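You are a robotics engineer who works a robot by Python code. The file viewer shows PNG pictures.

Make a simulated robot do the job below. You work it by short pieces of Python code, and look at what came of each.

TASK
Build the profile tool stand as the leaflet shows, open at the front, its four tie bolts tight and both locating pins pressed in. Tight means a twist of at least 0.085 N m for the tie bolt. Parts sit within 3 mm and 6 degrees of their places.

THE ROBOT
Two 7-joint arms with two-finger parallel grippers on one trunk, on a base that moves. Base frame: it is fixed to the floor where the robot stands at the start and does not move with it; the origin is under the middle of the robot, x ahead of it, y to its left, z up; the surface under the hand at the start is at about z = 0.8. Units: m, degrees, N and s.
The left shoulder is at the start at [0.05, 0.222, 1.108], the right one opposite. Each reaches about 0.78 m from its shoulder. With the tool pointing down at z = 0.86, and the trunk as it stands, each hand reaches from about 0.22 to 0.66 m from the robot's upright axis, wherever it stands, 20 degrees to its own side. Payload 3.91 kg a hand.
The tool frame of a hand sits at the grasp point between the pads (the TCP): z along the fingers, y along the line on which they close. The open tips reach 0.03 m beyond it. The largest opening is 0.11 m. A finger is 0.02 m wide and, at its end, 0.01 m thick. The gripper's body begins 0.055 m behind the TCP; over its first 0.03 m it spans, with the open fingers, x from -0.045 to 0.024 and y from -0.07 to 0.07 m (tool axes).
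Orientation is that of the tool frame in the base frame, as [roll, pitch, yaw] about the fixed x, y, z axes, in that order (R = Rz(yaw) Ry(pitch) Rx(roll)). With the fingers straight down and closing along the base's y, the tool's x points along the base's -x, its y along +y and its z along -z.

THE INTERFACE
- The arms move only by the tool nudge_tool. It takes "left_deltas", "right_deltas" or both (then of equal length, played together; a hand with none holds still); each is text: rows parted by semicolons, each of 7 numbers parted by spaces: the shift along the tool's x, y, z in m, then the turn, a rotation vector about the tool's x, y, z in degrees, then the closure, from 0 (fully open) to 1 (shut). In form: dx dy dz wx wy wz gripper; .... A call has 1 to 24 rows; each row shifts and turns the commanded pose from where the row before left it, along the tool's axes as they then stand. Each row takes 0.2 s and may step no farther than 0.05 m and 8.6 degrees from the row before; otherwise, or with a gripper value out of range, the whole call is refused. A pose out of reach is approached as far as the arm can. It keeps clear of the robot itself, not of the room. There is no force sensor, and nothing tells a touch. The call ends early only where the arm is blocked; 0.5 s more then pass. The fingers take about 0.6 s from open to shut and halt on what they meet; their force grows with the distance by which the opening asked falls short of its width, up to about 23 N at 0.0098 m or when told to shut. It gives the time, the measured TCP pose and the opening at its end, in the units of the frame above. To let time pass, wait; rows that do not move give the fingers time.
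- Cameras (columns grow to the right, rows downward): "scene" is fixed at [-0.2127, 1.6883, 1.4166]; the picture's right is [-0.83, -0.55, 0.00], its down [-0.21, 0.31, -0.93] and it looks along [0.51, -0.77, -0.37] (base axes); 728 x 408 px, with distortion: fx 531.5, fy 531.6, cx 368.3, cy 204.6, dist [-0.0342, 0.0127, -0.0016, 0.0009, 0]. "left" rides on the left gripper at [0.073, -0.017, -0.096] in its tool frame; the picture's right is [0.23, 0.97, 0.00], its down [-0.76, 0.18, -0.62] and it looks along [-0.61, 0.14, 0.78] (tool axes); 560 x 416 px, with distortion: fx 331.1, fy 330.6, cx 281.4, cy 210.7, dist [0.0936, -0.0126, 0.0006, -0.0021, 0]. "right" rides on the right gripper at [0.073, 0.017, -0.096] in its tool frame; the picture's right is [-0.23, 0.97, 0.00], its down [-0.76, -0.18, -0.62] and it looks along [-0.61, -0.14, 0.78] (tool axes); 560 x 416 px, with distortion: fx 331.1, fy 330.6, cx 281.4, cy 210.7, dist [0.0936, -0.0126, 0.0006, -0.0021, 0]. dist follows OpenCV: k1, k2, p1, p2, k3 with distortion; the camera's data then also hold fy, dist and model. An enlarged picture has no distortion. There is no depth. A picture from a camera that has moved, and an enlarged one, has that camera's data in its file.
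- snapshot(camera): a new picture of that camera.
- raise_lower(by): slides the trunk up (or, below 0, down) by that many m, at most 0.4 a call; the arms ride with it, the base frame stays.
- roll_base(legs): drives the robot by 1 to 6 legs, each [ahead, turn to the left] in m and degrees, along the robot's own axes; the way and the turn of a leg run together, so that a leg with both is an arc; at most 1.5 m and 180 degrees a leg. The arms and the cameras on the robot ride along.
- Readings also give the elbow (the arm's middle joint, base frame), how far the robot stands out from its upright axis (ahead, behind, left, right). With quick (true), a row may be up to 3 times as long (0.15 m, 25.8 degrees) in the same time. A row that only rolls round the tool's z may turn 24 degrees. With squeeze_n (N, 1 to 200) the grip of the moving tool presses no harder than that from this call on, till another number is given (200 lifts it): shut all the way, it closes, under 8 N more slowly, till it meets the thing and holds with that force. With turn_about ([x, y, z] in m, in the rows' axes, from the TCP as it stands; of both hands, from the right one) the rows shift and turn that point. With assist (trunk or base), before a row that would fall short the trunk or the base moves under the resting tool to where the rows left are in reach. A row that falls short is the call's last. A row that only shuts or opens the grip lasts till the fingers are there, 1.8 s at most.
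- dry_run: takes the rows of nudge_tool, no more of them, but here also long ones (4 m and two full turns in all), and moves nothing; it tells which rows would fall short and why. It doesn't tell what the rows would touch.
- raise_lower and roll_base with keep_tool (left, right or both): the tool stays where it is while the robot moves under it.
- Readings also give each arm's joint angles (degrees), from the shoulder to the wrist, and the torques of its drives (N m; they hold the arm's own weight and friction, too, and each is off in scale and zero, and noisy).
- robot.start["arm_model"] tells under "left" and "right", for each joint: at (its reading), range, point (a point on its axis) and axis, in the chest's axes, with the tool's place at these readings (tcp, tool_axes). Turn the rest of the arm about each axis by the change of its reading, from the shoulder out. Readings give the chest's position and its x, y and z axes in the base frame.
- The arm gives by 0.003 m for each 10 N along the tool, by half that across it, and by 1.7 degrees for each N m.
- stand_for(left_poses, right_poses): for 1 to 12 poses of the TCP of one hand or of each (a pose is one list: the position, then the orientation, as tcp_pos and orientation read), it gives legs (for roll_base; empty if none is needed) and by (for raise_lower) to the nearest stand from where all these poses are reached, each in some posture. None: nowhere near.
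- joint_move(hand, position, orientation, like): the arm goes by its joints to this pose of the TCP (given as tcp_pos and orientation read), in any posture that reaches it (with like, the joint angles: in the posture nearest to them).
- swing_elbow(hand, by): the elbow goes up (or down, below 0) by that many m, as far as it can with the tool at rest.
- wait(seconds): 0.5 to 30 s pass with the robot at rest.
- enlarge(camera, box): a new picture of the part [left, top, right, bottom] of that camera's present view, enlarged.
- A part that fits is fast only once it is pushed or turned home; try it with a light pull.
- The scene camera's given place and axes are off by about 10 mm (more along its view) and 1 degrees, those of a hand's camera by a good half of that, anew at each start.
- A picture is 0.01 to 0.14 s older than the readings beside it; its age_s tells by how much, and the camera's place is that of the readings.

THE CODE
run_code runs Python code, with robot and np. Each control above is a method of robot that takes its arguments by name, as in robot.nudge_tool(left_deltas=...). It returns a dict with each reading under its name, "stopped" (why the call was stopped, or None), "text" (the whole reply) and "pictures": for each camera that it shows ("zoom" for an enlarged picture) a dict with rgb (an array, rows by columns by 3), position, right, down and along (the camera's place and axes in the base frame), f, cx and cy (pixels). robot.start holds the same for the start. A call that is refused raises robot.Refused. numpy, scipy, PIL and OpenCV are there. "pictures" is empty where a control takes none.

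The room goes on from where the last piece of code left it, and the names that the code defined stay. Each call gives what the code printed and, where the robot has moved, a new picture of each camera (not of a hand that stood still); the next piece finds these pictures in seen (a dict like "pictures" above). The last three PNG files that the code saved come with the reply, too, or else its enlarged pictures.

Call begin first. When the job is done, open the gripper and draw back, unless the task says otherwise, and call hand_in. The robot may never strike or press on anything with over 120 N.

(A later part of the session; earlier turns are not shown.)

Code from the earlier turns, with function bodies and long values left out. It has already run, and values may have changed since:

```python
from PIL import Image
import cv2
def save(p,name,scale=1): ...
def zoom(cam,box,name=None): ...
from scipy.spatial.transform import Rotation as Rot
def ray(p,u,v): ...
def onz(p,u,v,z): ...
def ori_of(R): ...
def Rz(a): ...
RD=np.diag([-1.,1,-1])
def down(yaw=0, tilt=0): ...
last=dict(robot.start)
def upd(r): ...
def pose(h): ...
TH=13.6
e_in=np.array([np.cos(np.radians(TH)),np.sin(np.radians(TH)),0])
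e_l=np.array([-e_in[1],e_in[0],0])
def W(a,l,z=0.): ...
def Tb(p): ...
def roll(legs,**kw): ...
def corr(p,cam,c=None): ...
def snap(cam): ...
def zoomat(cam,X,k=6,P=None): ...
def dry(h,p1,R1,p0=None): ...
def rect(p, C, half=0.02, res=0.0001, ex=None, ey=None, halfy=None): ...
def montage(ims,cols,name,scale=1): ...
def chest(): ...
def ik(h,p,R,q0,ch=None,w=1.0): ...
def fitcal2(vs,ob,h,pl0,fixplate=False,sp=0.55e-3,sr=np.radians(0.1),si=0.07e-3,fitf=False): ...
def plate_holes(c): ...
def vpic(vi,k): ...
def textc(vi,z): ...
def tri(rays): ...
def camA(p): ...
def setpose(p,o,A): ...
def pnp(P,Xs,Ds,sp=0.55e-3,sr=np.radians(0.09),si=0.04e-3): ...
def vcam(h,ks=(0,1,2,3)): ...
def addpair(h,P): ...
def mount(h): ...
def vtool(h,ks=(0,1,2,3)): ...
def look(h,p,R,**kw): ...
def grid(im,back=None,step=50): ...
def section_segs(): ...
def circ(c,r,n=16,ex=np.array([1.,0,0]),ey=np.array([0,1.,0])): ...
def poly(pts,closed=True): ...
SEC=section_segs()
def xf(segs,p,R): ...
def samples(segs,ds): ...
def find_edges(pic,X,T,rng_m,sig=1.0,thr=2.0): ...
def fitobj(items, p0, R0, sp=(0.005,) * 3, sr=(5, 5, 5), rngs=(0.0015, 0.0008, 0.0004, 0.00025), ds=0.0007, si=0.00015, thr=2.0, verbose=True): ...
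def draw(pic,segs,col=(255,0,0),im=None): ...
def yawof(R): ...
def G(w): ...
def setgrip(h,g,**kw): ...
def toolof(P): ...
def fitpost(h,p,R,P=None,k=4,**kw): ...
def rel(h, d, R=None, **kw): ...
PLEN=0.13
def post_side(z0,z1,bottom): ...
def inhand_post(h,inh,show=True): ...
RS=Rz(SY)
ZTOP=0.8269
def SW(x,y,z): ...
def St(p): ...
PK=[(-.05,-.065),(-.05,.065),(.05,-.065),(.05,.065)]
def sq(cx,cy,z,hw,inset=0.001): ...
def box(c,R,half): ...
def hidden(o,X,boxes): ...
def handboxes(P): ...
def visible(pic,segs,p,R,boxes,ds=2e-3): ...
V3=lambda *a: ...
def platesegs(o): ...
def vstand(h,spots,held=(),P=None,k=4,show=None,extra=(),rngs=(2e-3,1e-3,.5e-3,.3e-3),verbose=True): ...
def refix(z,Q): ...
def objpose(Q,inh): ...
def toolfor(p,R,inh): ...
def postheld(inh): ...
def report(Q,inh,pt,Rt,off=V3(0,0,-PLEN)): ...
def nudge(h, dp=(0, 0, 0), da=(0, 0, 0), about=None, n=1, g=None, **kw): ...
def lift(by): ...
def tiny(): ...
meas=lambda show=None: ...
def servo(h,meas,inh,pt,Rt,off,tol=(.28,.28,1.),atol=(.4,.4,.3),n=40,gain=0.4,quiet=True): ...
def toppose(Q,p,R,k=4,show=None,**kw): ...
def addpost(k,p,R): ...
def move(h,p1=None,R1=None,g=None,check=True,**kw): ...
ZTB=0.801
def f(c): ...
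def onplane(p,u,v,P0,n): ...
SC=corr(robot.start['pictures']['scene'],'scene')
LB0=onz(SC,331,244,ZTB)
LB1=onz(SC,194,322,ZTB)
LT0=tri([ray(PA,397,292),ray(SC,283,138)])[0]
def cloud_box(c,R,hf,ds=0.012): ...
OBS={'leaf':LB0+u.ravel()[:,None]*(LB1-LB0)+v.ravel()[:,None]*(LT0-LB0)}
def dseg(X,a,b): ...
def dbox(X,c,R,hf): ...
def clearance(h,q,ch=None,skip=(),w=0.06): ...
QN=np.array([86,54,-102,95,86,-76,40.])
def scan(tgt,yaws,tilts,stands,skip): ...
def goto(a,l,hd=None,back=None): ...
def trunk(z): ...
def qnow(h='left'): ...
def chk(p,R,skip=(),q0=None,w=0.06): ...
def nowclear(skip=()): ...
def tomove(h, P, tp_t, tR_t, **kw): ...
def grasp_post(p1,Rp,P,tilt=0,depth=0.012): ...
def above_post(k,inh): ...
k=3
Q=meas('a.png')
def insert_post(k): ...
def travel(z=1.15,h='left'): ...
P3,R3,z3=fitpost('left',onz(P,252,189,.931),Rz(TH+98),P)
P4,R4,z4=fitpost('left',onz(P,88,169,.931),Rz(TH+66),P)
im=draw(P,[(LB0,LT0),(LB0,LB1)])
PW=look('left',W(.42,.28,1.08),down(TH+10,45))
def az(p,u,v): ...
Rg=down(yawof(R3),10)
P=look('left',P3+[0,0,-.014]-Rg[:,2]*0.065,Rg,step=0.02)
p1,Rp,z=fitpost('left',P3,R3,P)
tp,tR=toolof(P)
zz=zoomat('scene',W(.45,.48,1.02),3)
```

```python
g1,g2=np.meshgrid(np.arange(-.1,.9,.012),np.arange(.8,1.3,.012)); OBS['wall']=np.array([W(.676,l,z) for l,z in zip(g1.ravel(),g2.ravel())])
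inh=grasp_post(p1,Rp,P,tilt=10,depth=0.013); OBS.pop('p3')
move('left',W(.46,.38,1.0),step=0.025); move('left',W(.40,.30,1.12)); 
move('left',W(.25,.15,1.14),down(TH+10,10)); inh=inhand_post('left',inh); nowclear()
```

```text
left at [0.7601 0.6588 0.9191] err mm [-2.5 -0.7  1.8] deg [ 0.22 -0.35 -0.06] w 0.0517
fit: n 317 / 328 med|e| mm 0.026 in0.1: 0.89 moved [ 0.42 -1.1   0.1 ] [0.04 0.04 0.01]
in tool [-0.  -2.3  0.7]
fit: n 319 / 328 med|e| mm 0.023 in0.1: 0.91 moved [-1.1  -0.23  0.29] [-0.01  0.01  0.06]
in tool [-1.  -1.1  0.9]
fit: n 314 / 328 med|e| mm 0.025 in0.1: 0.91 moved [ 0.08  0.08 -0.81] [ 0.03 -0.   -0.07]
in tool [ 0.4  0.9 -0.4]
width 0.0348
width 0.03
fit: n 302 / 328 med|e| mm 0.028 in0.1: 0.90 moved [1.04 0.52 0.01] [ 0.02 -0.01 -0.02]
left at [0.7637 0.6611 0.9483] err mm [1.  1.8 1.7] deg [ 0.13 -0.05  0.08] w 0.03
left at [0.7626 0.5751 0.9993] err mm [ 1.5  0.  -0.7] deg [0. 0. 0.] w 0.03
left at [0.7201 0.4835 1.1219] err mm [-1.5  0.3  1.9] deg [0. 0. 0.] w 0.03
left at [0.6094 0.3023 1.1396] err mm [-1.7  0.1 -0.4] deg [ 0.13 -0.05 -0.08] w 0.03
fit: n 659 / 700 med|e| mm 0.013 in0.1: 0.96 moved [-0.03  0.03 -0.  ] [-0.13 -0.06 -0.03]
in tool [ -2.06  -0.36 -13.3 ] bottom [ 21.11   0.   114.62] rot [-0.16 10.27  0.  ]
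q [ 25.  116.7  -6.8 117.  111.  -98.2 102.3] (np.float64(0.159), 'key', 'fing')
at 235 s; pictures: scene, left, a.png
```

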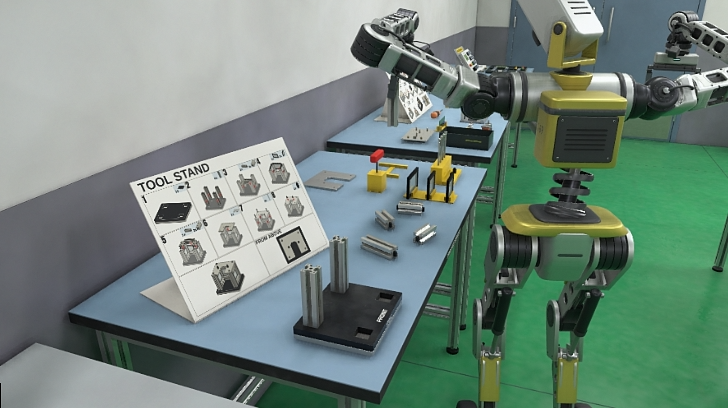

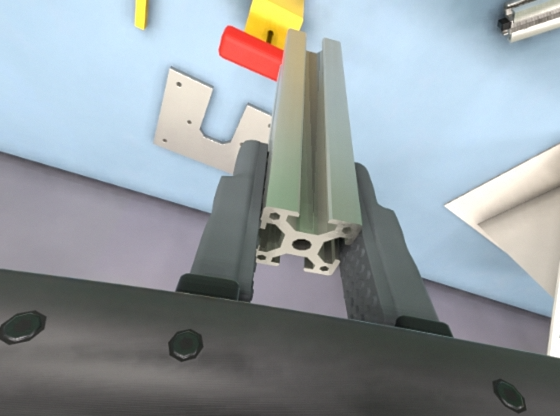

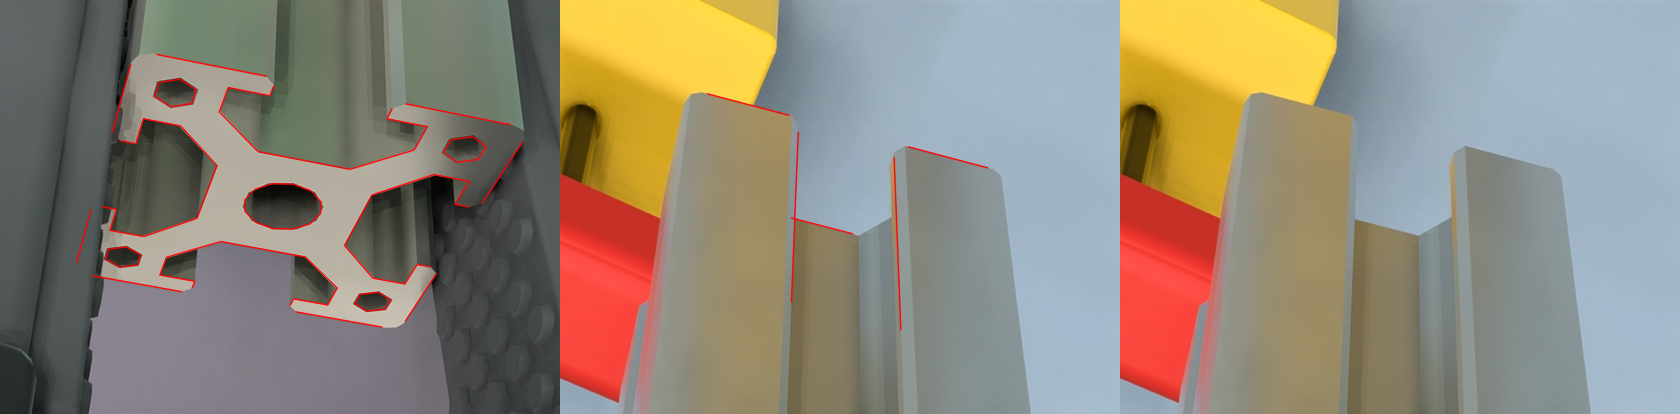

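```python
def jmove(p,R,q0,h='left'):
    q,e=ik(h,p,R,q0); print('jmove to',q.round(0),round(e,2))
    r=upd(robot.joint_move(hand=h,position=[float(x) for x in p],orientation=[float(x) for x in ori_of(R)],like=[float(x) for x in q])); print(qnow(h),pose(h)[0]); return r
def travel(z=1.15,h='left',tilt=0):
    p,R=pose(h)
    if p[2]<z-0.01: move(h,p*[1,1,0]+[0,0,z],verbose=False)
    c,A=chest(); q=c+A@[0.40,0.27,0]; q[2]=z; Rt=A@down(0,tilt)
    if qnow()[1]>85 or qnow()[0]<50: jmove(q,Rt,V3(120,50,-105,105,105,-90,40))
    else: move(h,q,Rt,verbose=False)
trunk(1.21); print(pose('left')[0])
travel(1.19,tilt=10); goto(-0.34,0.57,0)
k=0; above_post(k,inh); nowclear(('stand',))
spots=[(-.05,-.075,ZTOP),(.0,-.09,ZTOP),(-.05,.065,ZTOP),(.07,.0,ZTOP)]
inh=inhand_post('left',inh,show=False)
Q=meas('a.png'); e,a=report(Q,inh,SW(*PK[k],ZTOP+PLEN+0.015),RS)
```

```text
[0.6105 0.3027 1.1912]
jmove to [ 137.   60. -113.  112.  109.  -92.   48.] 0.0
Traceback (most recent call last):
  File "code53", line 12, in <module>
    travel(1.19,tilt=10); goto(-0.34,0.57,0)
    ~~~~~~^^^^^^^^^^^^^^
  File "code53", line 9, in travel
    if qnow()[1]>85 or qnow()[0]<50: jmove(q,Rt,V3(120,50,-105,105,105,-90,40))
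                                     ~~~~~^^^^^^^^^^^^^^^^^^^^^^^^^^^^^^^^^^^^^
  File "code53", line 4, in jmove
    r=upd(robot.joint_move(hand=h,position=[float(x) for x in p],orientation=[float(x) for x in ori_of(R)],like=[float(x) for x in q])); print(qnow(h),pose(h)[0]); return r
          ~~~~~~~~~~~~~~~~^^^^^^^^^^^^^^^^^^^^^^^^^^^^^^^^^^^^^^^^^^^^^^^^^^^^^^^^^^^^^^^^^^^^^^^^^^^^^^^^^^^^^^^^^^^^^^^^^^^^^^^^^^^^
Refused: it found no way there; nothing moved
at 237 s; pictures: scene, right, left
```

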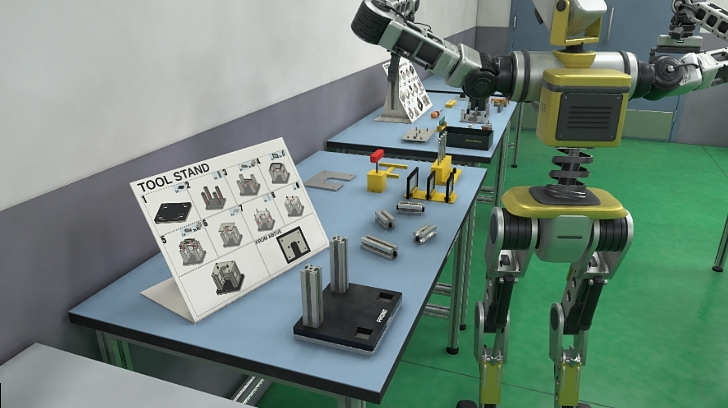

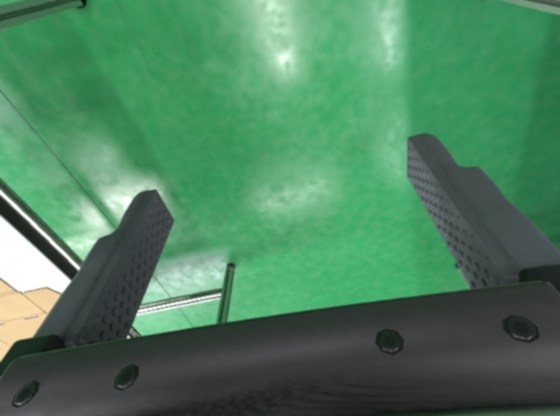

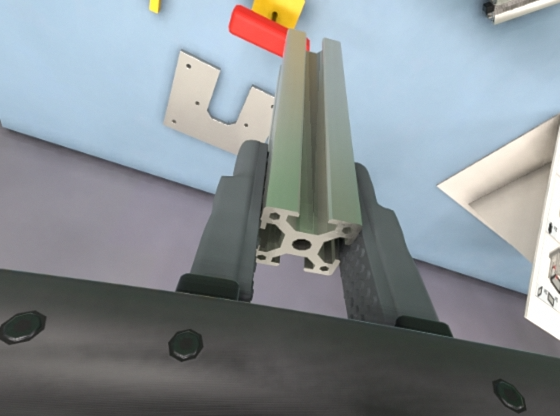

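```python
move('left',W(.25,.22,1.08),down(TH+0,10)); print(qnow(),last['left_elbow'])
r=upd(robot.swing_elbow(hand='left',by=-0.15)); print(qnow(),last['left_elbow'],pose('left')[0])
c,A=chest(); q=c+A@[0.40,0.27,0]; q[2]=1.12; print(Tb(q),dry('left',q,A@down(0,10)))
```

```text
left at [0.5942 0.3707 1.0785] err mm [-0.4  0.5 -1.5] deg [-0.43  0.1   0.23] w 0.03
[ 49.3 126.8 -52.6 133.9  98.7 -75.2  87.9] [0.4596, 0.6275, 1.326]
[ 103.   114.9  -84.8  133.7   87.6 -106.    89.3] [0.4891, 0.6279, 1.1842] [0.5944 0.371  1.0786]
[ 0.1245 -0.0052  1.12  ] every row is in reach
at 240 s; pictures: scene, left
```

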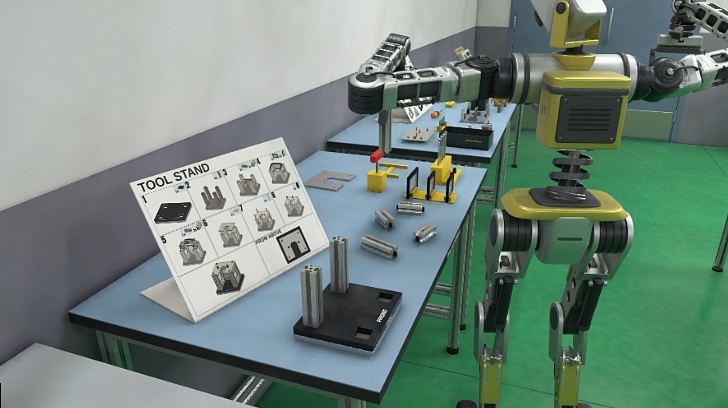

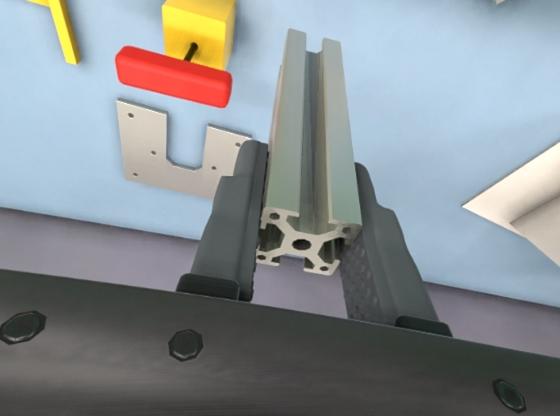

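```python
move('left',W(.16,.08,1.13),down(TH-45,10)); print(qnow())
goto(-0.34,0.57,0)
k=0; above_post(k,inh); nowclear(('stand',))
spots=[(-.05,-.075,ZTOP),(.0,-.09,ZTOP),(-.05,.065,ZTOP),(.07,.0,ZTOP)]
inh=inhand_post('left',inh,show=False)
Q=meas('a.png'); e,a=report(Q,inh,SW(*PK[k],ZTOP+PLEN+0.015),RS)
```

```text
left at [0.5397 0.2125 1.1333] err mm [-0.4 -0.5  3.3] deg [-0.14 -0.03 -0.02] w 0.03
[  99.5   80.7  -74.8  129.    97.  -105.5   75.7]
base [-0.3398  0.5703] hd -72.9 reading [-0.0613, 0.5721, -59.3]
base [-0.3398  0.5702] hd -0.9 reading [-0.0633, 0.5731, 12.7]
left at [0.2813 0.873  1.1008] err mm [ 0.3 -2.2  0.8] deg [0.14 0.1  0.16] w 0.03
left at [0.2789 0.8776 0.9762] err mm [-2.1  2.4 -2.2] deg [-0.12 -0.06 -0.09] w 0.03
left at [0.2847 0.8755 0.96  ] err mm [3.7 0.3 1.6] deg [-0.24  0.01 -0.11] w 0.03
q [ 78.4  58.8 -88.6 121.2  71.2 -81.1  65. ] (np.float64(0.216), 'table', 'cam')
fit: n 647 / 700 med|e| mm 0.013 in0.1: 0.96 moved [ 0.03 -0.01 -0.02] [-0.02 -0.01  0.02]
in tool [ -2.09  -0.38 -13.28] bottom [ 21.08  -0.07 114.64] rot [-0.14 10.27 -0.02]
fit: n 170 / 172 med|e| mm 0.012 in0.1: 0.92 moved [-0.37 -0.19  0.63] [ 0.02  0.01 -0.01]
err mm [ 2.73 -2.39  1.06] deg [-0.13 -0.03 -0.09]
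at 251 s; pictures: scene, right, left, a.png
```

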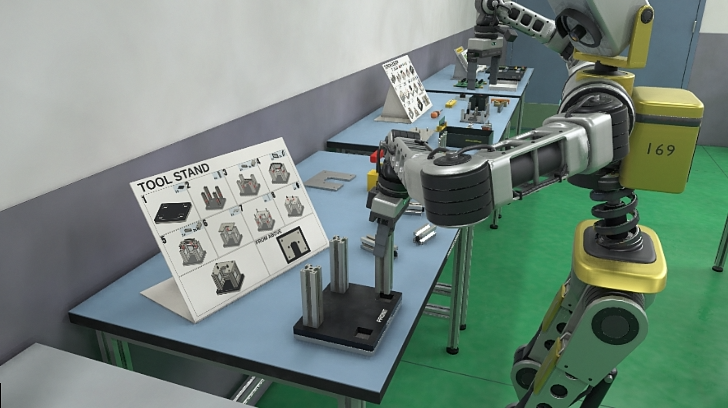

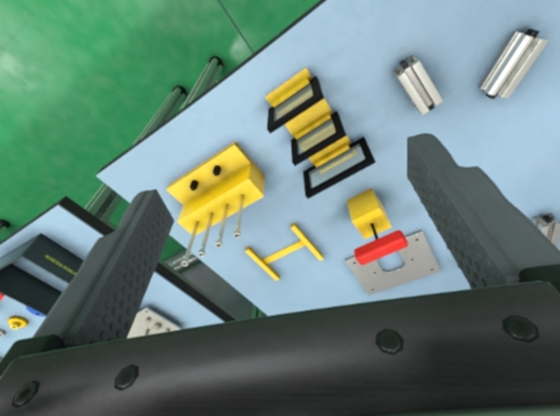

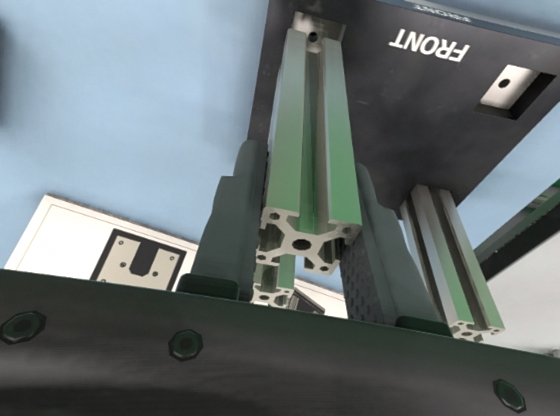

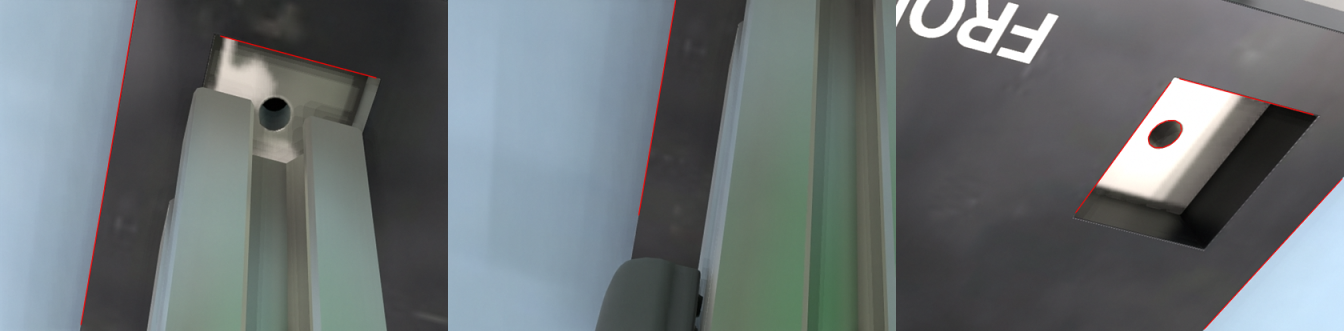

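```python
spots=[(-.05,-.075,ZTOP),(-.05,.065,ZTOP),(.04,.095,ZTOP)]
print(insert_post(0))
```

```text
servo ok 2 [0.62 0.28 0.5 ] [-0.14 -0.03 -0.11]
servo ok 1 [ 0.07  0.14 -0.15] [-0.16 -0.11 -0.1 ]
err mm [0.07 0.14 2.35] deg [-0.16 -0.11 -0.1 ]
top [-49.85 -65.21 953.44] [-0.1  -0.07 -0.11]
top [-49.93 -65.28 943.14] [-0.06 -0.06 -0.13]
width 0.0339
width 0.0599
left at [0.2804 0.873  1.0004] err mm [-0.8 -1.2  2.4] deg [ 0.02 -0.1  -0.  ] w 0.0599
fit: n 187 / 187 med|e| mm 0.013 in0.1: 0.94 moved [ 0.81 -0.94  0.28] [-0.01 -0.02  0.03]
fit: n 328 / 328 med|e| mm 0.031 in0.1: 0.88 moved [-0.09 -0.34  0.36] [ 0.03 -0.15 -0.13]
top [-50.17 -65.31 943.36] [-0.01 -0.15 -0.13]
True
at 258 s; pictures: scene, left, a.png
```

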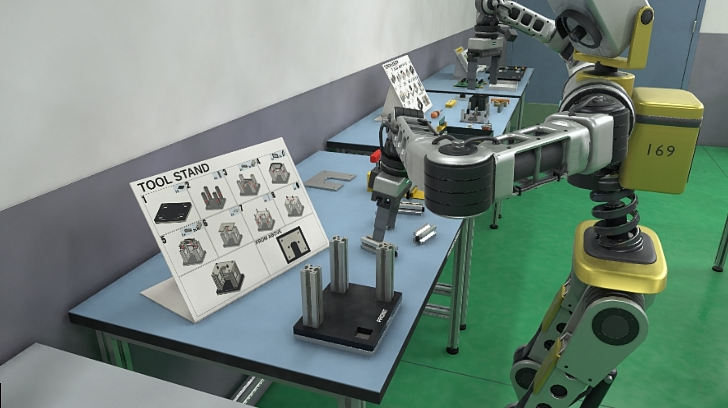

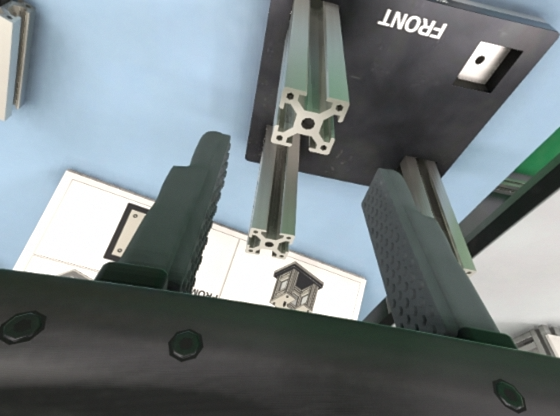

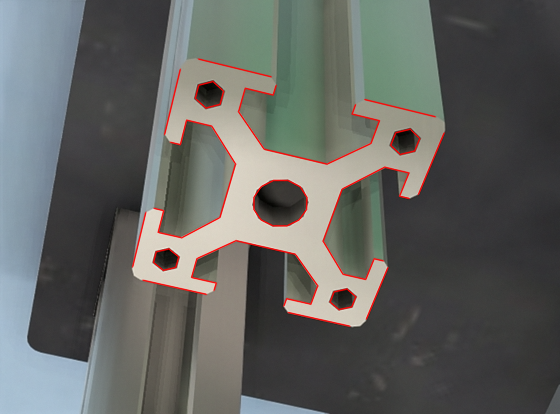

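```python
OBS['r6']=cloud_box(W(.538,.373,.816),Rz(TH+15),[.04,.015,.015]); OBS['r5']=cloud_box(W(.544,.265,.816),Rz(TH+80),[.04,.015,.015])
stands=[(a,l,hd,z) for a in(-.225,-.235) for l in(.28,.34) for hd in(-75,) for z in(1.08,1.12)]
for o in scan(P4+[0,0,-.025],[66],[45,55],stands,('p4',))[:10]: print('p4',o)
travel(1.12); goto(-0.235,0.31)
```

```text
p4 (np.float64(41.0), 66, 55, (-0.225, 0.28, -75, 1.12), array([ 48.,  94., -89.,  43.,  65., -70., 106.]), (np.float64(0.002), 'wall', 'fing'))
p4 (np.float64(39.0), 66, 45, (-0.225, 0.28, -75, 1.08), array([ 64.,  99., -87.,  42.,  64., -76.,  93.]), (np.float64(0.001), 'wall', 'body'))
p4 (np.float64(39.0), 66, 55, (-0.225, 0.28, -75, 1.08), array([ 59.,  99., -88.,  46.,  57., -76., 102.]), (np.float64(0.002), 'wall', 'fing'))
p4 (np.float64(38.0), 66, 45, (-0.225, 0.34, -75, 1.12), array([ 44.,  91., -71.,  40.,  65., -76., 100.]), (np.float64(0.001), 'wall', 'body'))
p4 (np.float64(38.0), 66, 55, (-0.235, 0.28, -75, 1.08), array([ 57.,  95., -87.,  40.,  58., -75.,  99.]), (np.float64(0.002), 'wall', 'fing'))
p4 (np.float64(37.0), 66, 45, (-0.225, 0.28, -75, 1.12), array([ 56.,  96., -93.,  39.,  74., -69.,  96.]), (np.float64(0.001), 'wall', 'body'))
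p4 (np.float64(36.0), 66, 55, (-0.225, 0.34, -75, 1.12), array([ 48.,  89., -78.,  42.,  56., -79., 107.]), (np.float64(0.002), 'wall', 'fing'))
p4 (np.float64(34.0), 66, 45, (-0.235, 0.34, -75, 1.08), array([ 38.,  90., -53.,  36.,  56., -81.,  93.]), (np.float64(0.001), 'wall', 'body'))
p4 (np.float64(34.0), 66, 55, (-0.235, 0.28, -75, 1.12), array([ 31.,  91., -72.,  36.,  67., -68., 102.]), (np.float64(0.002), 'wall', 'fing'))
p4 (np.float64(33.0), 66, 55, (-0.235, 0.34, -75, 1.08), array([ 57.,  90., -76.,  40.,  49., -82., 100.]), (np.float64(0.002), 'wall', 'fing'))
base [-0.3393  0.5694] hd -68.7 reading [-0.0606, 0.5699, -55.1]
base [-0.2377  0.3086] hd -68.7 reading [0.0993, 0.3473, -55.1]
at 266 s; pictures: scene, right, left
```

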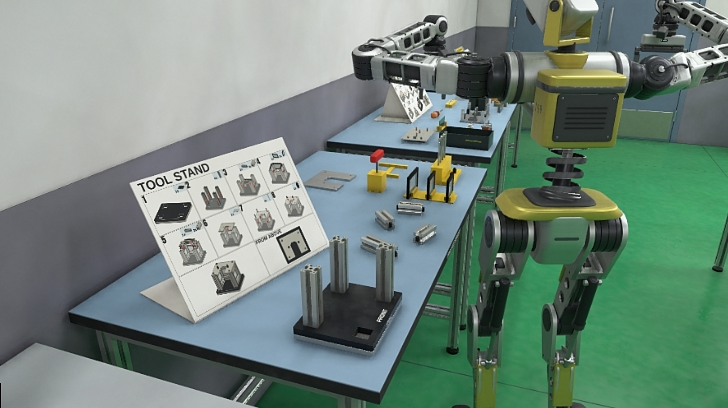

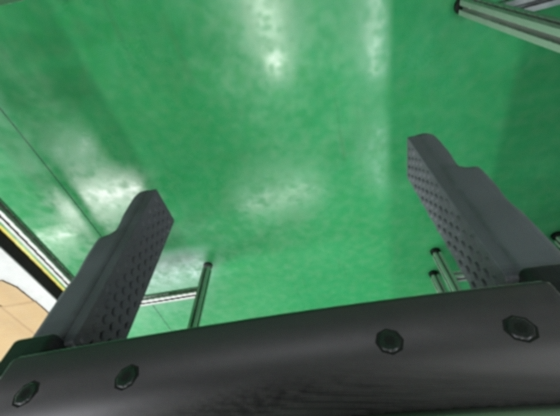

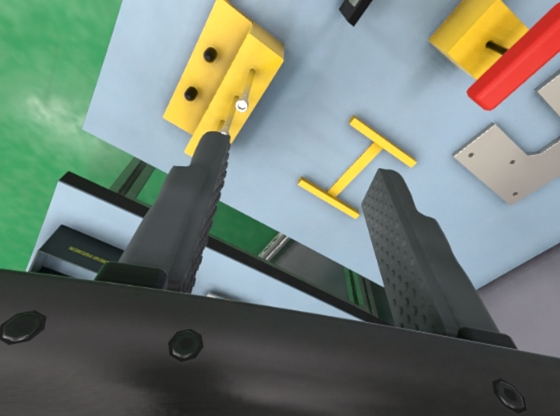

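```python
move('left',W(.28,.22,1.12),down(TH,10),g=G(0.05)); roll([[0,-8]])
move('left',W(.40,.25,1.13),down(TH+40,15)); trunk(1.10); nowclear()
P=look('left',W(.55,.36,1.0),down(TH+66,25)); nowclear()
P4,R4,z4=fitpost('left',P4,R4,P); print(Tb(P4),yawof(R4)-TH)
Rg=down(yawof(R4),45); fw=R4[:,0]
print(dry('left',P4+[0,0,-.025],Rg)); chk(P4+[0,0,-.025],Rg,('p4','wall'))
z=corr(zoom('scene',[440,130,728,408]),'scene'); save(z,'a.png')
```

```text
left at [0.6225 0.3773 1.1179] err mm [-1.3  0.  -2.1] deg [ 0.1   0.02 -0.08] w 0.0495
base [-0.2384  0.3108] hd -77.3 reading [0.0993, 0.343, -63.7]
left at [0.7329 0.4356 1.13  ] err mm [-0.5  1.   0. ] deg [0.06 0.08 0.03] w 0.0495
q [  62.7  117.   -55.8  102.6   89.2 -100.8  104.7] (np.float64(0.109), 'key', 'fing')
left at [0.8516 0.5779 1.    ] err mm [-1.7  1.1  0. ] deg [-0.31 -0.04  0.26] w 0.0495
q [ 52.1 106.  -54.9  57.3  74.6 -96.7  95.6] (np.float64(0.056), 'wall', 'body')
fit: n 240 / 328 med|e| mm 0.028 in0.1: 0.85 moved [ 0.1  -0.88  0.84] [ 0.04 -0.01  0.07]
[0.6153 0.4534 0.9313] 65.87477974989851
every row is in reach
ik [ 30.  93. -64.  32.  74. -71.  92.] err 0.0 margin 30.0 (np.float64(0.057), 'r5', 'cam')
at 274 s; pictures: scene, right, left, a.png
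```

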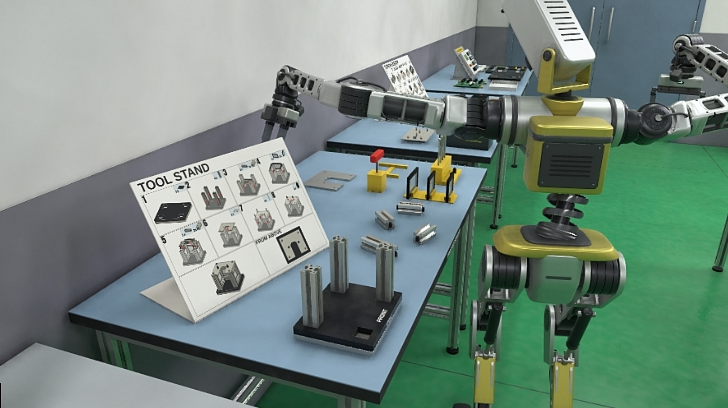

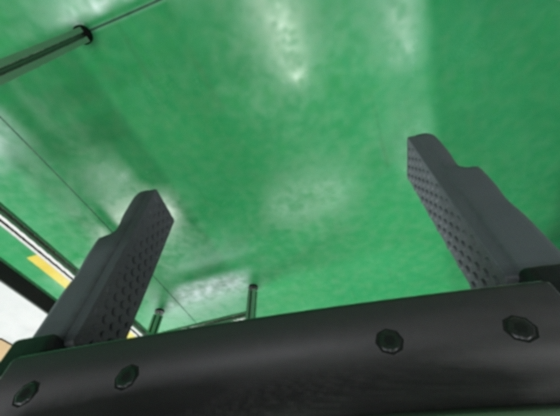

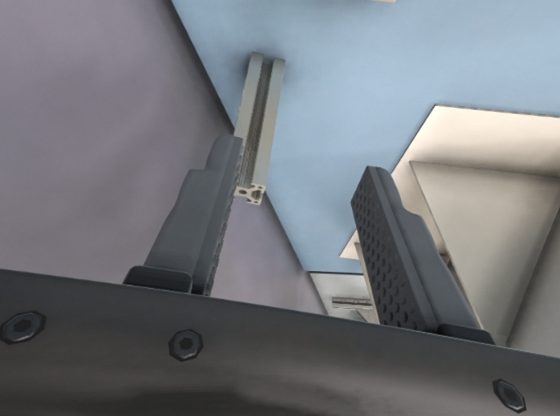

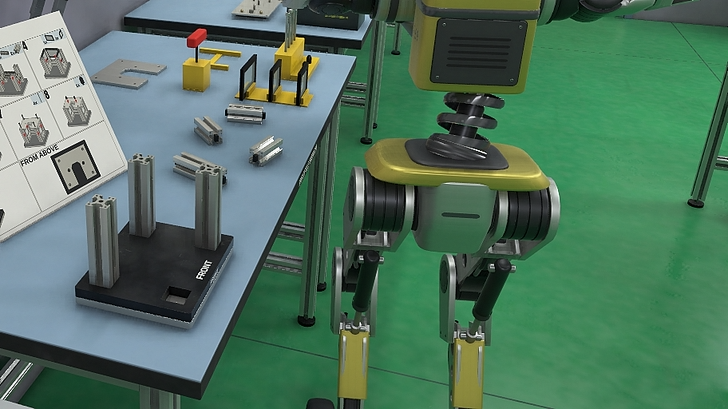

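```python
def boxsegs(c,R,hf):
    S_=[]
    for ax in range(3):
        o=[i for i in range(3) if i!=ax]
        for s1 in(-1,1):
            for s2 in(-1,1):
                a=np.zeros(3); a[o[0]]=s1*hf[o[0]]; a[o[1]]=s2*hf[o[1]]; b=a.copy(); a[ax]=-hf[ax]; b[ax]=hf[ax]; S_.append((c+R@a,c+R@b))
    return S_
g4=P4+[0,0,-.025]
P=look('left',g4-0.065*fw+[0,0,.02],Rg,step=0.02); nowclear(('p4',))
sb=post_side(-60,-3,False)+[(V3(-.015,.0056*s_,0),V3(-.015,.0132*s_,0)) for s_ in(-1,1)]
z=zoomat('left',P4+[0,0,-.02],3,P); p,R=fitobj([(z,sb)],P4,R4,sp=(1e-3,)*3,sr=(.1,.1,.1),rngs=(1.2e-3,.6e-3,.3e-3)); tp,tR=toolof(P); print(tR.T@(p-tp)*1000)
Image.fromarray(draw(z,xf(sb,p,R)+xf(SEC,p,R))).save('a.png')
```

```text
left at [0.8841 0.6182 0.9258] err mm [ 1.2 -0.8 -0.5] deg [-0.2   0.04  0.03] w 0.0495
q [ 44.1  97.3 -66.5  49.7  63.8 -83.6 102.3] (np.float64(0.026), 'wall', 'body')
fit: n 167 / 182 med|e| mm 0.019 in0.1: 0.97 moved [0.56 2.67 0.08] [ 0.01 -0.02 -0.01]
[-53.5094   1.2909  44.2597]
at 276 s; pictures: scene, left, a.png
```

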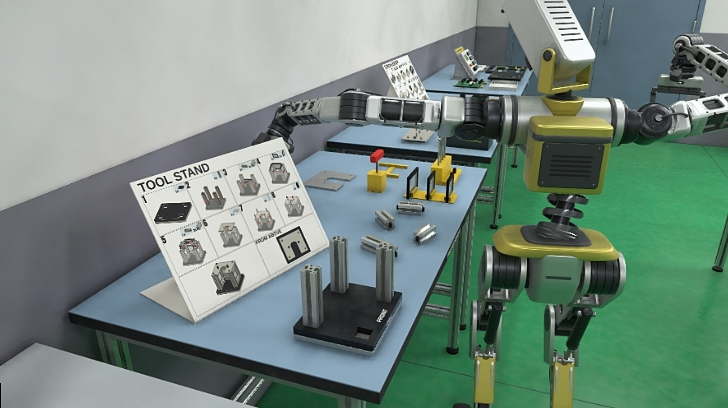

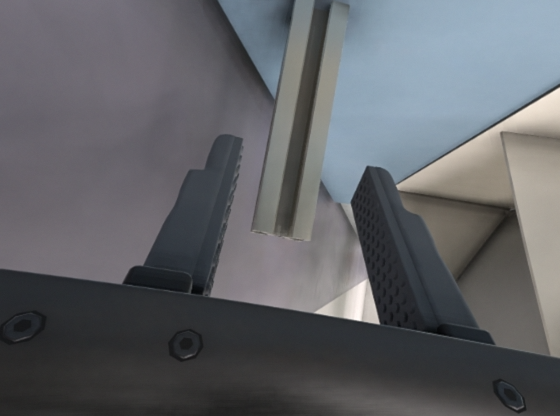

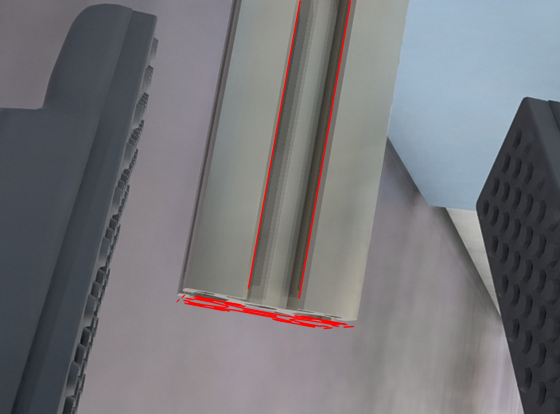

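```python
P4=p.copy()
tomove('left',P,P4+[0,0,-.025],Rg,g=G(0.046),step=0.012)
P=snap('left'); z=zoomat('left',P4+[0,0,-.025],2.5,P); p,R=fitobj([(z,sb)],P4,R4,sp=(1e-3,)*3,sr=(.1,.1,.1),rngs=(1.2e-3,.6e-3,.3e-3)); tp,tR=toolof(P); e=tR.T@(p-tp)*1000; print(e); nowclear(('p4',))
Image.fromarray(draw(z,xf(sb,p,R))).save('a.png')
if abs(e[1])<2:
    setgrip('left',G(0.035)); setgrip('left',1.0); inh=(e/1000,tR.T@R)
    rel('left',[0,0,0.03]-0.008*e_in,step=0.012); rel('left',-0.09*e_in-0.05*e_l+[0,0,.03],step=0.02)
```

```text
left at [0.8962 0.6856 0.9099] err mm [ 0.7 -0.8  2.8] deg [ 0.44 -0.13 -0.08] w 0.0456
fit: n 140 / 182 med|e| mm 0.022 in0.1: 1.00 moved [-0.62 -4.67 -0.99] [-0.02 -0.01  0.02]
[-12.6384  -0.38   -19.5031]
q [ 41.6  92.4 -72.9  30.3  71.3 -71.8  91.2] (np.float64(0.001), 'wall', 'body')
width 0.0345
width 0.0297
left at [0.8883 0.6839 0.9378] err mm [ 0.2 -1.  -0.4] deg [-0.1   0.02  0.1 ] w 0.0297
left at [0.8128 0.6145 0.967 ] err mm [ 0.2  0.4 -0.8] deg [ 0.1  -0.02 -0.1 ] w 0.0297
at 281 s; pictures: scene, left, a.png
```

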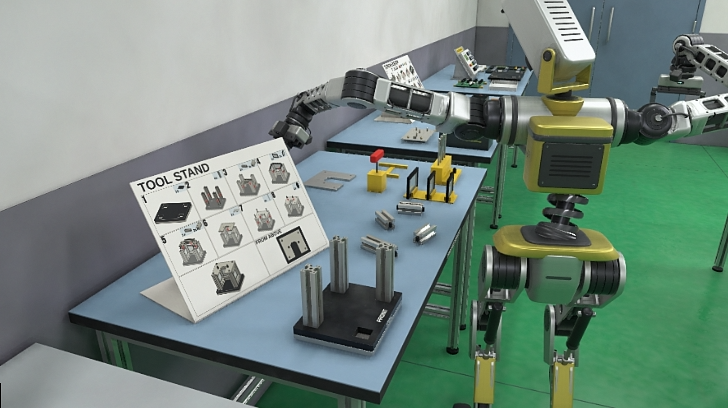

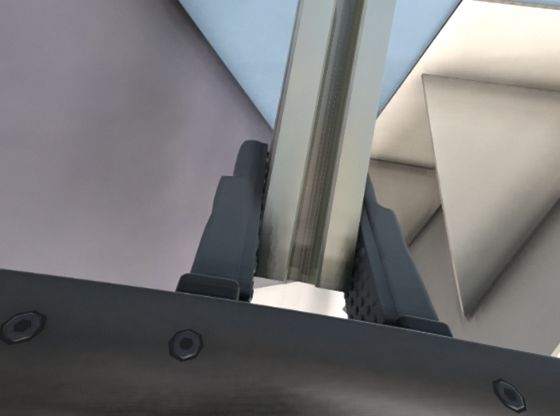

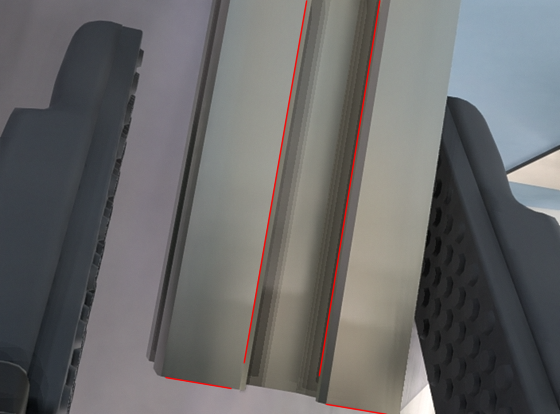

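```python
OBS.pop('p4')
Rs=down(TH+45,45); zt=0.9099
chk(W(.38,.39,zt),Rs)
move('left',W(.38,.39,0.965),Rs,step=0.02); move('left',W(.38,.39,zt+0.012),Rs,step=0.015); nowclear()
p,R=pose('left'); print(ori_of(R),np.degrees(Rot.from_matrix(R@Rs.T).as_rotvec()))
lift(-(p[2]-zt+0.001)); print(pose('left')[0])
z=zoomat('scene',W(.38,.39,.86),5); save(z,'a.png')
```

```text
ik [ 52. 132. -88. 126.  55. -80. 132.] err 0.0 margin 15.0 (np.float64(0.072), 'key', 'cam')
left at [0.6791 0.5666 0.9654] err mm [-1.9  0.6  0.4] deg [-0. -0.  0.] w 0.0297
left at [0.6831 0.5655 0.9227] err mm [ 2.1 -0.5  0.8] deg [-0.  -0.   0.1] w 0.0297
q [ 49.3 133.2 -84.8 126.1  57.3 -79.  131. ] (np.float64(0.071), 'key', 'cam')
[-180.    45.  -121.3] [-0.  -0.   0.1]
[0.6836 0.5657 0.9102]
at 285 s; pictures: scene, right, left, a.png
```

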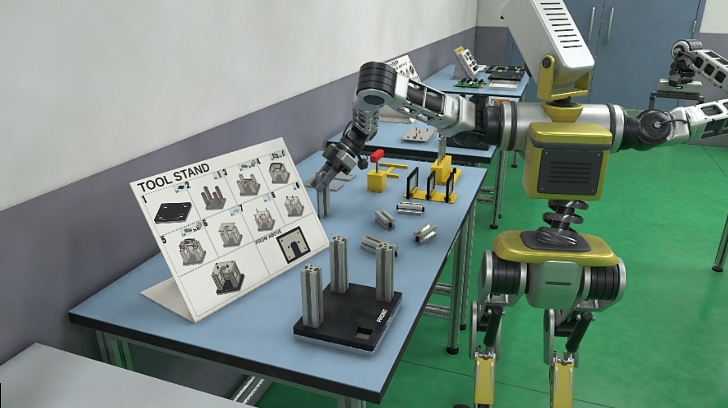

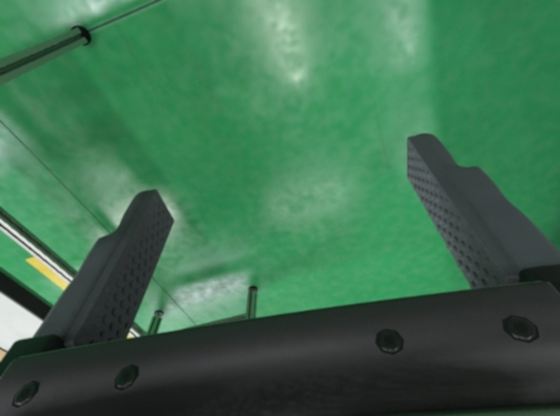

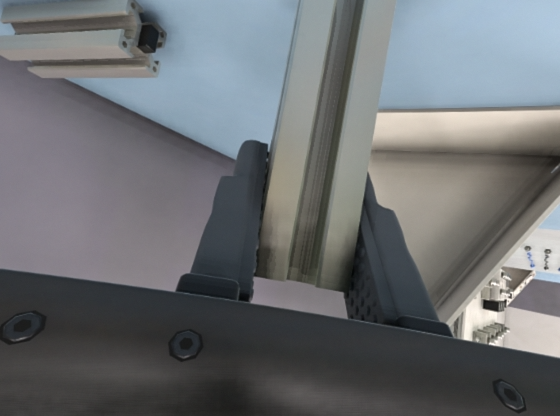

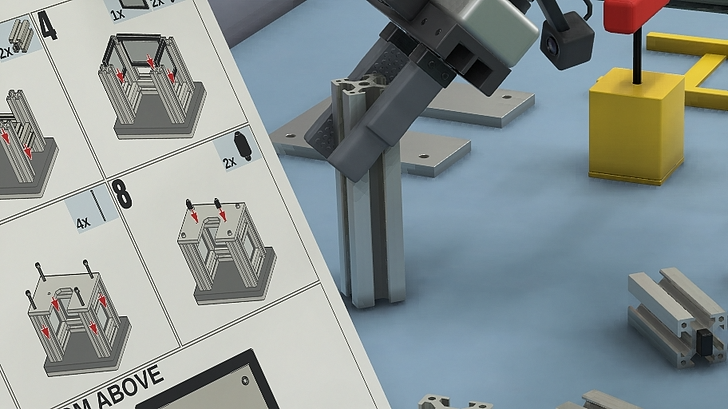

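```python
setgrip('left',G(0.034)); setgrip('left',G(0.06))
rel('left',-Rs[:,2]*0.08,step=0.02); rel('left',[0,0,0.03])
trunk(1.17)
p1=W(.38,.39,.931); Rp=Rz(TH-45)
chk(p1,down(TH-45),q0=QN); chk(p1,down(TH+45),q0=QN)
move('left',W(.35,.36,1.03),down(TH+10,10))
P=look('left',p1+[0,0,0.055],down(TH-45)); nowclear()
p1,Rp,z=fitpost('left',p1,Rp,P); tp,tR=toolof(P); print(Tb(p1),yawof(Rp)-TH,'in tool',tR.T@(p1-tp)*1000)
Image.fromarray(draw(z,xf(SEC,p1,Rp))).save('a.png')
```

```text
width 0.0337
width 0.0599
left at [0.6517 0.5182 0.9653] err mm [ 0.2 -0.1 -1.4] deg [-0.   0.  -0.1] w 0.0599
left at [0.6529 0.5183 0.9963] err mm [1.2 0.1 1. ] deg [0. 0. 0.] w 0.0599
ik [ 39. 133. -94. 102. 124. -45. -15.] err 0.0 margin 14.0 (np.float64(0.069), 'leaf', 'body')
ik [ 36. 133. -94. 102. 126. -43.  73.] err 0.0 margin 14.0 (np.float64(0.063), 'leaf', 'body')
left at [0.66   0.5319 1.0293] err mm [ 1.1  2.1 -0.7] deg [-0.49 -0.11  0.21] w 0.0599
left at [0.6813 0.5641 0.9864] err mm [ 0.3 -1.9  0.4] deg [0.16 0.26 0.2 ] w 0.0599
q [ 77.  138.2 -88.4 102.7  97.8 -81.2  -4. ] (np.float64(0.07), 'leaf', 'body')
fit: n 328 / 328 med|e| mm 0.027 in0.1: 0.89 moved [-0.67 -1.62  0.35] [-0.01 -0.01 -0.18]
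[0.379  0.3886 0.9313] -45.18288530910769 in tool [-1.8312 -0.6131 56.6892]
at 294 s; pictures: scene, right, left, a.png
```

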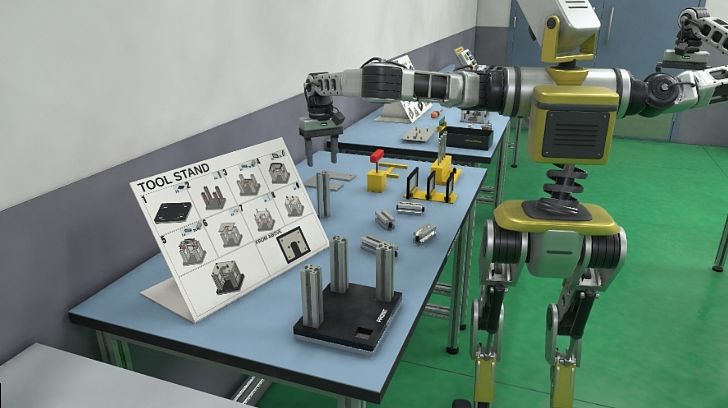

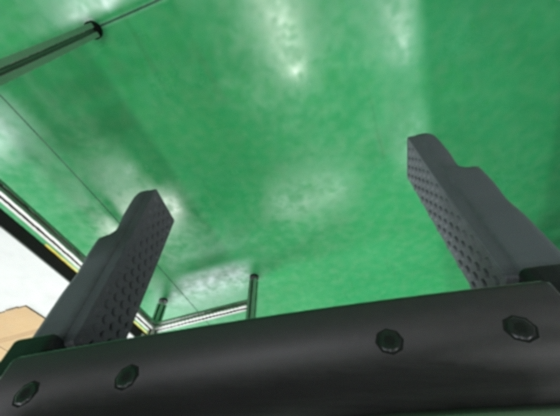

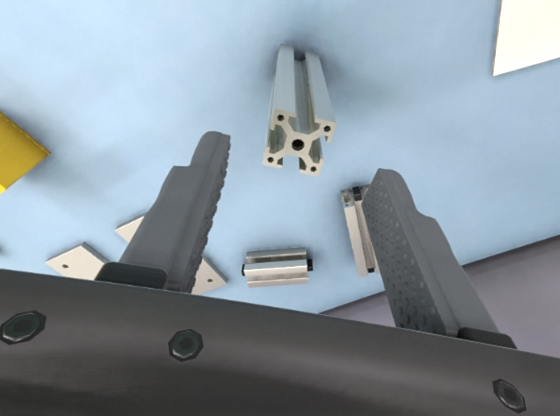

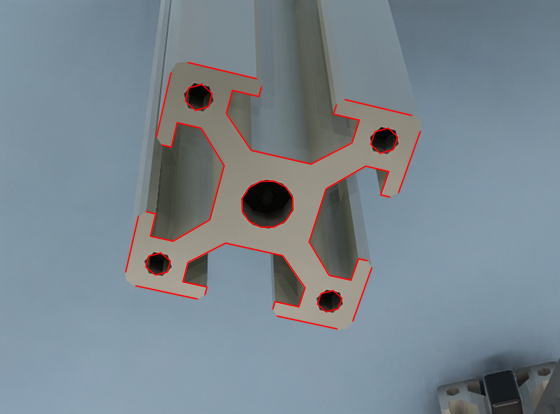

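```python
inh=grasp_post(p1,Rp,P)
def homeF(tilt=0,z=1.08):
    p,R=pose('left'); d=1.21-last['chest position'][2]
    move('left',p*[1,1,0]+[0,0,z-d]); trunk(1.21)
    move('left',W(.27,.25,z),down(TH-20,tilt))
    if last['left_elbow'][2]>1.21: upd(robot.swing_elbow(hand='left',by=1.19-last['left_elbow'][2]))
    move('left',W(.16,.08,1.13),down(TH-45,tilt)); print(qnow())
homeF(); goto(-0.34,0.57,0)
k=1; above_post(k,inh); nowclear(('stand',))
spots=[(-.05,.08,ZTOP),(-.07,.0,ZTOP),(0.06,0.0,ZTOP),(.02,.095,ZTOP)]
inh=inhand_post('left',inh,show=False)
Q=meas('a.png'); e,a=report(Q,inh,SW(*PK[k],ZTOP+PLEN+0.015),RS)
```

```text
left at [0.6841 0.5633 0.9194] err mm [1.7 0.4 1.7] deg [0.27 0.18 0.27] w 0.0517
fit: n 319 / 328 med|e| mm 0.023 in0.1: 0.91 moved [ 1.04 -0.01  0.28] [-0.01 -0.01  0.03]
in tool [ 1.8  0.4 -0.1]
width 0.0349
width 0.0298
fit: n 308 / 328 med|e| mm 0.034 in0.1: 0.92 moved [-0.07 -2.52 -0.92] [ 0.02 -0.    0.03]
left at [0.6828 0.5629 0.9497] err mm [-1.1 -0.8  0.3] deg [-0.03  0.14 -0.1 ] w 0.0298
left at [0.6828 0.5628 1.0368] err mm [ 0.  -0.1 -0.6] deg [-0.05 -0.09  0.1 ] w 0.0298
left at [0.6082 0.4021 1.0797] err mm [ 1.2 -2.  -0.3] deg [-0.   0.   0.1] w 0.0298
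left at [0.5395 0.2155 1.1312] err mm [-0.6  2.5  1.2] deg [ 0.05  0.09 -0.2 ] w 0.0298
[  92.3   82.2  -69.1  124.8  104.1 -108.7   76.7]
base [-0.2388  0.3104] hd -68.1 reading [0.0997, 0.3457, -54.5]
base [-0.3425  0.5755] hd -68.4 reading [-0.0621, 0.5724, -54.8]
base [-0.3413  0.5731] hd 0.8 reading [-0.0622, 0.5748, 14.4]
left at [0.2513 1.0024 1.1004] err mm [0.1 0.6 0.4] deg [-0.01  0.28 -0.23] w 0.0298
left at [0.251  1.0009 0.9802] err mm [-0.2 -0.9  0.4] deg [-0.26 -0.4  -0.13] w 0.0298
left at [0.2507 1.0031 0.9601] err mm [-0.5  1.3  0.3] deg [ 0.18 -0.08  0.37] w 0.0298
q [ 73.9  68.9 -82.2 106.2  82.1 -84.5  37.1] (np.float64(0.227), 'table', 'wrist')
fit: n 642 / 700 med|e| mm 0.015 in0.1: 0.94 moved [ 0.08  0.06 -0.01] [ 0.07 -0.01  0.1 ]
in tool [  1.32  -0.41 -12.1 ] bottom [  1.66  -0.14 117.9 ] rot [-0.12  0.15  0.08]
fit: n 64 / 64 med|e| mm 0.017 in0.1: 0.94 moved [-0.19 -0.09  0.26] [ 0.   -0.01  0.01]
err mm [1.09 1.44 0.2 ] deg [ 0.28 -0.18  0.47]
at 314 s; pictures: scene, right, left, a.png
```

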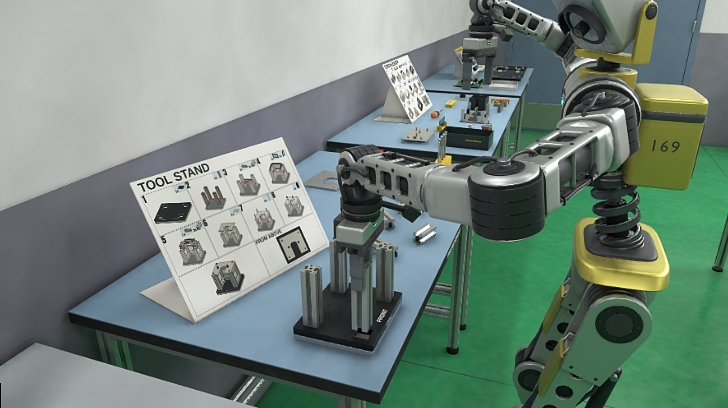

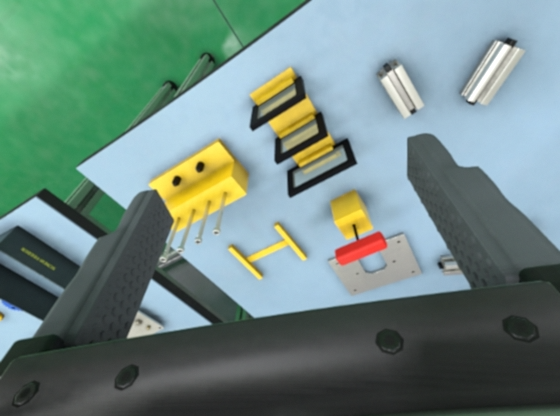

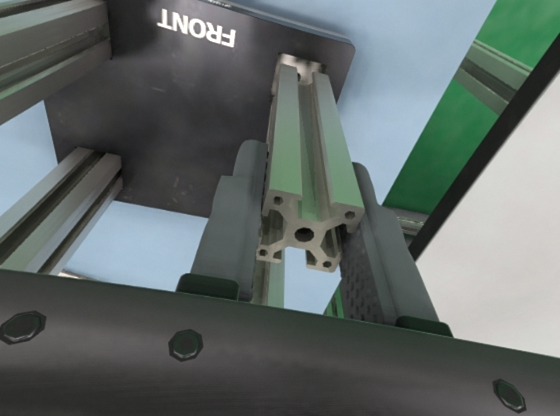

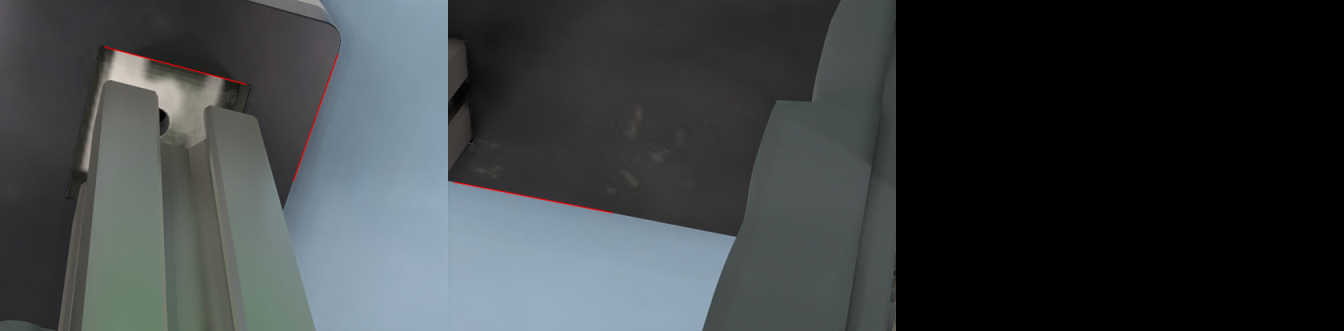

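```python
im,back=rect(vpic(1,4),W(0.048,0.85,0.8272),0.03,0.5e-4,halfy=0.009); g=cv2.GaussianBlur(im.mean(2),(0,0),1.5); m=(g>(g.max()+np.median(g))/2).astype(np.uint8)
cs,_=cv2.findContours(m,cv2.RETR_LIST,cv2.CHAIN_APPROX_NONE); TXTS=[]
for c_ in cs:
    if len(c_)<150: continue
    ap=cv2.approxPolyDP(c_,1.5,True)[:,0]
    for a,b in poly([St(back(*u)) for u in ap]):
        Ln=np.linalg.norm(b-a)
        if Ln>2.2e-3: d=(b-a)/Ln; TXTS.append((a+d*3e-4,b-d*3e-4))
print(len(TXTS))
_ps=platesegs
def platesegs(o): return _ps(o)+TXTS
spots=[(-.05,.08,ZTOP),(-.062,.0,ZTOP),(0.07,-0.01,ZTOP),(.0,-.095,ZTOP)]
Q=meas('b.png'); e,a=report(Q,inh,SW(*PK[k],ZTOP+PLEN+0.015),RS)
print(insert_post(1))
```

```text
25
fit: n 152 / 152 med|e| mm 0.025 in0.1: 0.91 moved [-0.21 -0.09  0.27] [ 0.01 -0.02  0.  ]
err mm [1.1  1.44 0.19] deg [ 0.27 -0.18  0.48]
servo ok 1 [0.4  0.63 0.59] [ 0.09  0.28 -0.  ]
servo ok 0 [0.1  0.16 0.59] [ 0.16  0.2  -0.05]
err mm [0.1  0.16 3.09] deg [ 0.16  0.2  -0.05]
top [-49.38  64.99 953.9 ] [ 0.07  0.25 -0.01]
top [-49.47  65.26 943.15] [ 0.04  0.3  -0.03]
width 0.0339
width 0.0598
left at [0.252 1.003 1.   ] err mm [0.6 0.7 0.7] deg [ 0.05 -0.19  0.1 ] w 0.0598
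fit: n 123 / 123 med|e| mm 0.022 in0.1: 0.79 moved [-0.57  1.15 -0.51] [0.02 0.01 0.01]
fit: n 316 / 328 med|e| mm 0.028 in0.1: 0.88 moved [-0.35  0.22  0.31] [-0.02 -0.09  0.02]
top [-50.29  65.29 943.31] [-0.04 -0.09  0.02]
True
at 321 s; pictures: scene, left, b.png, a.png
```

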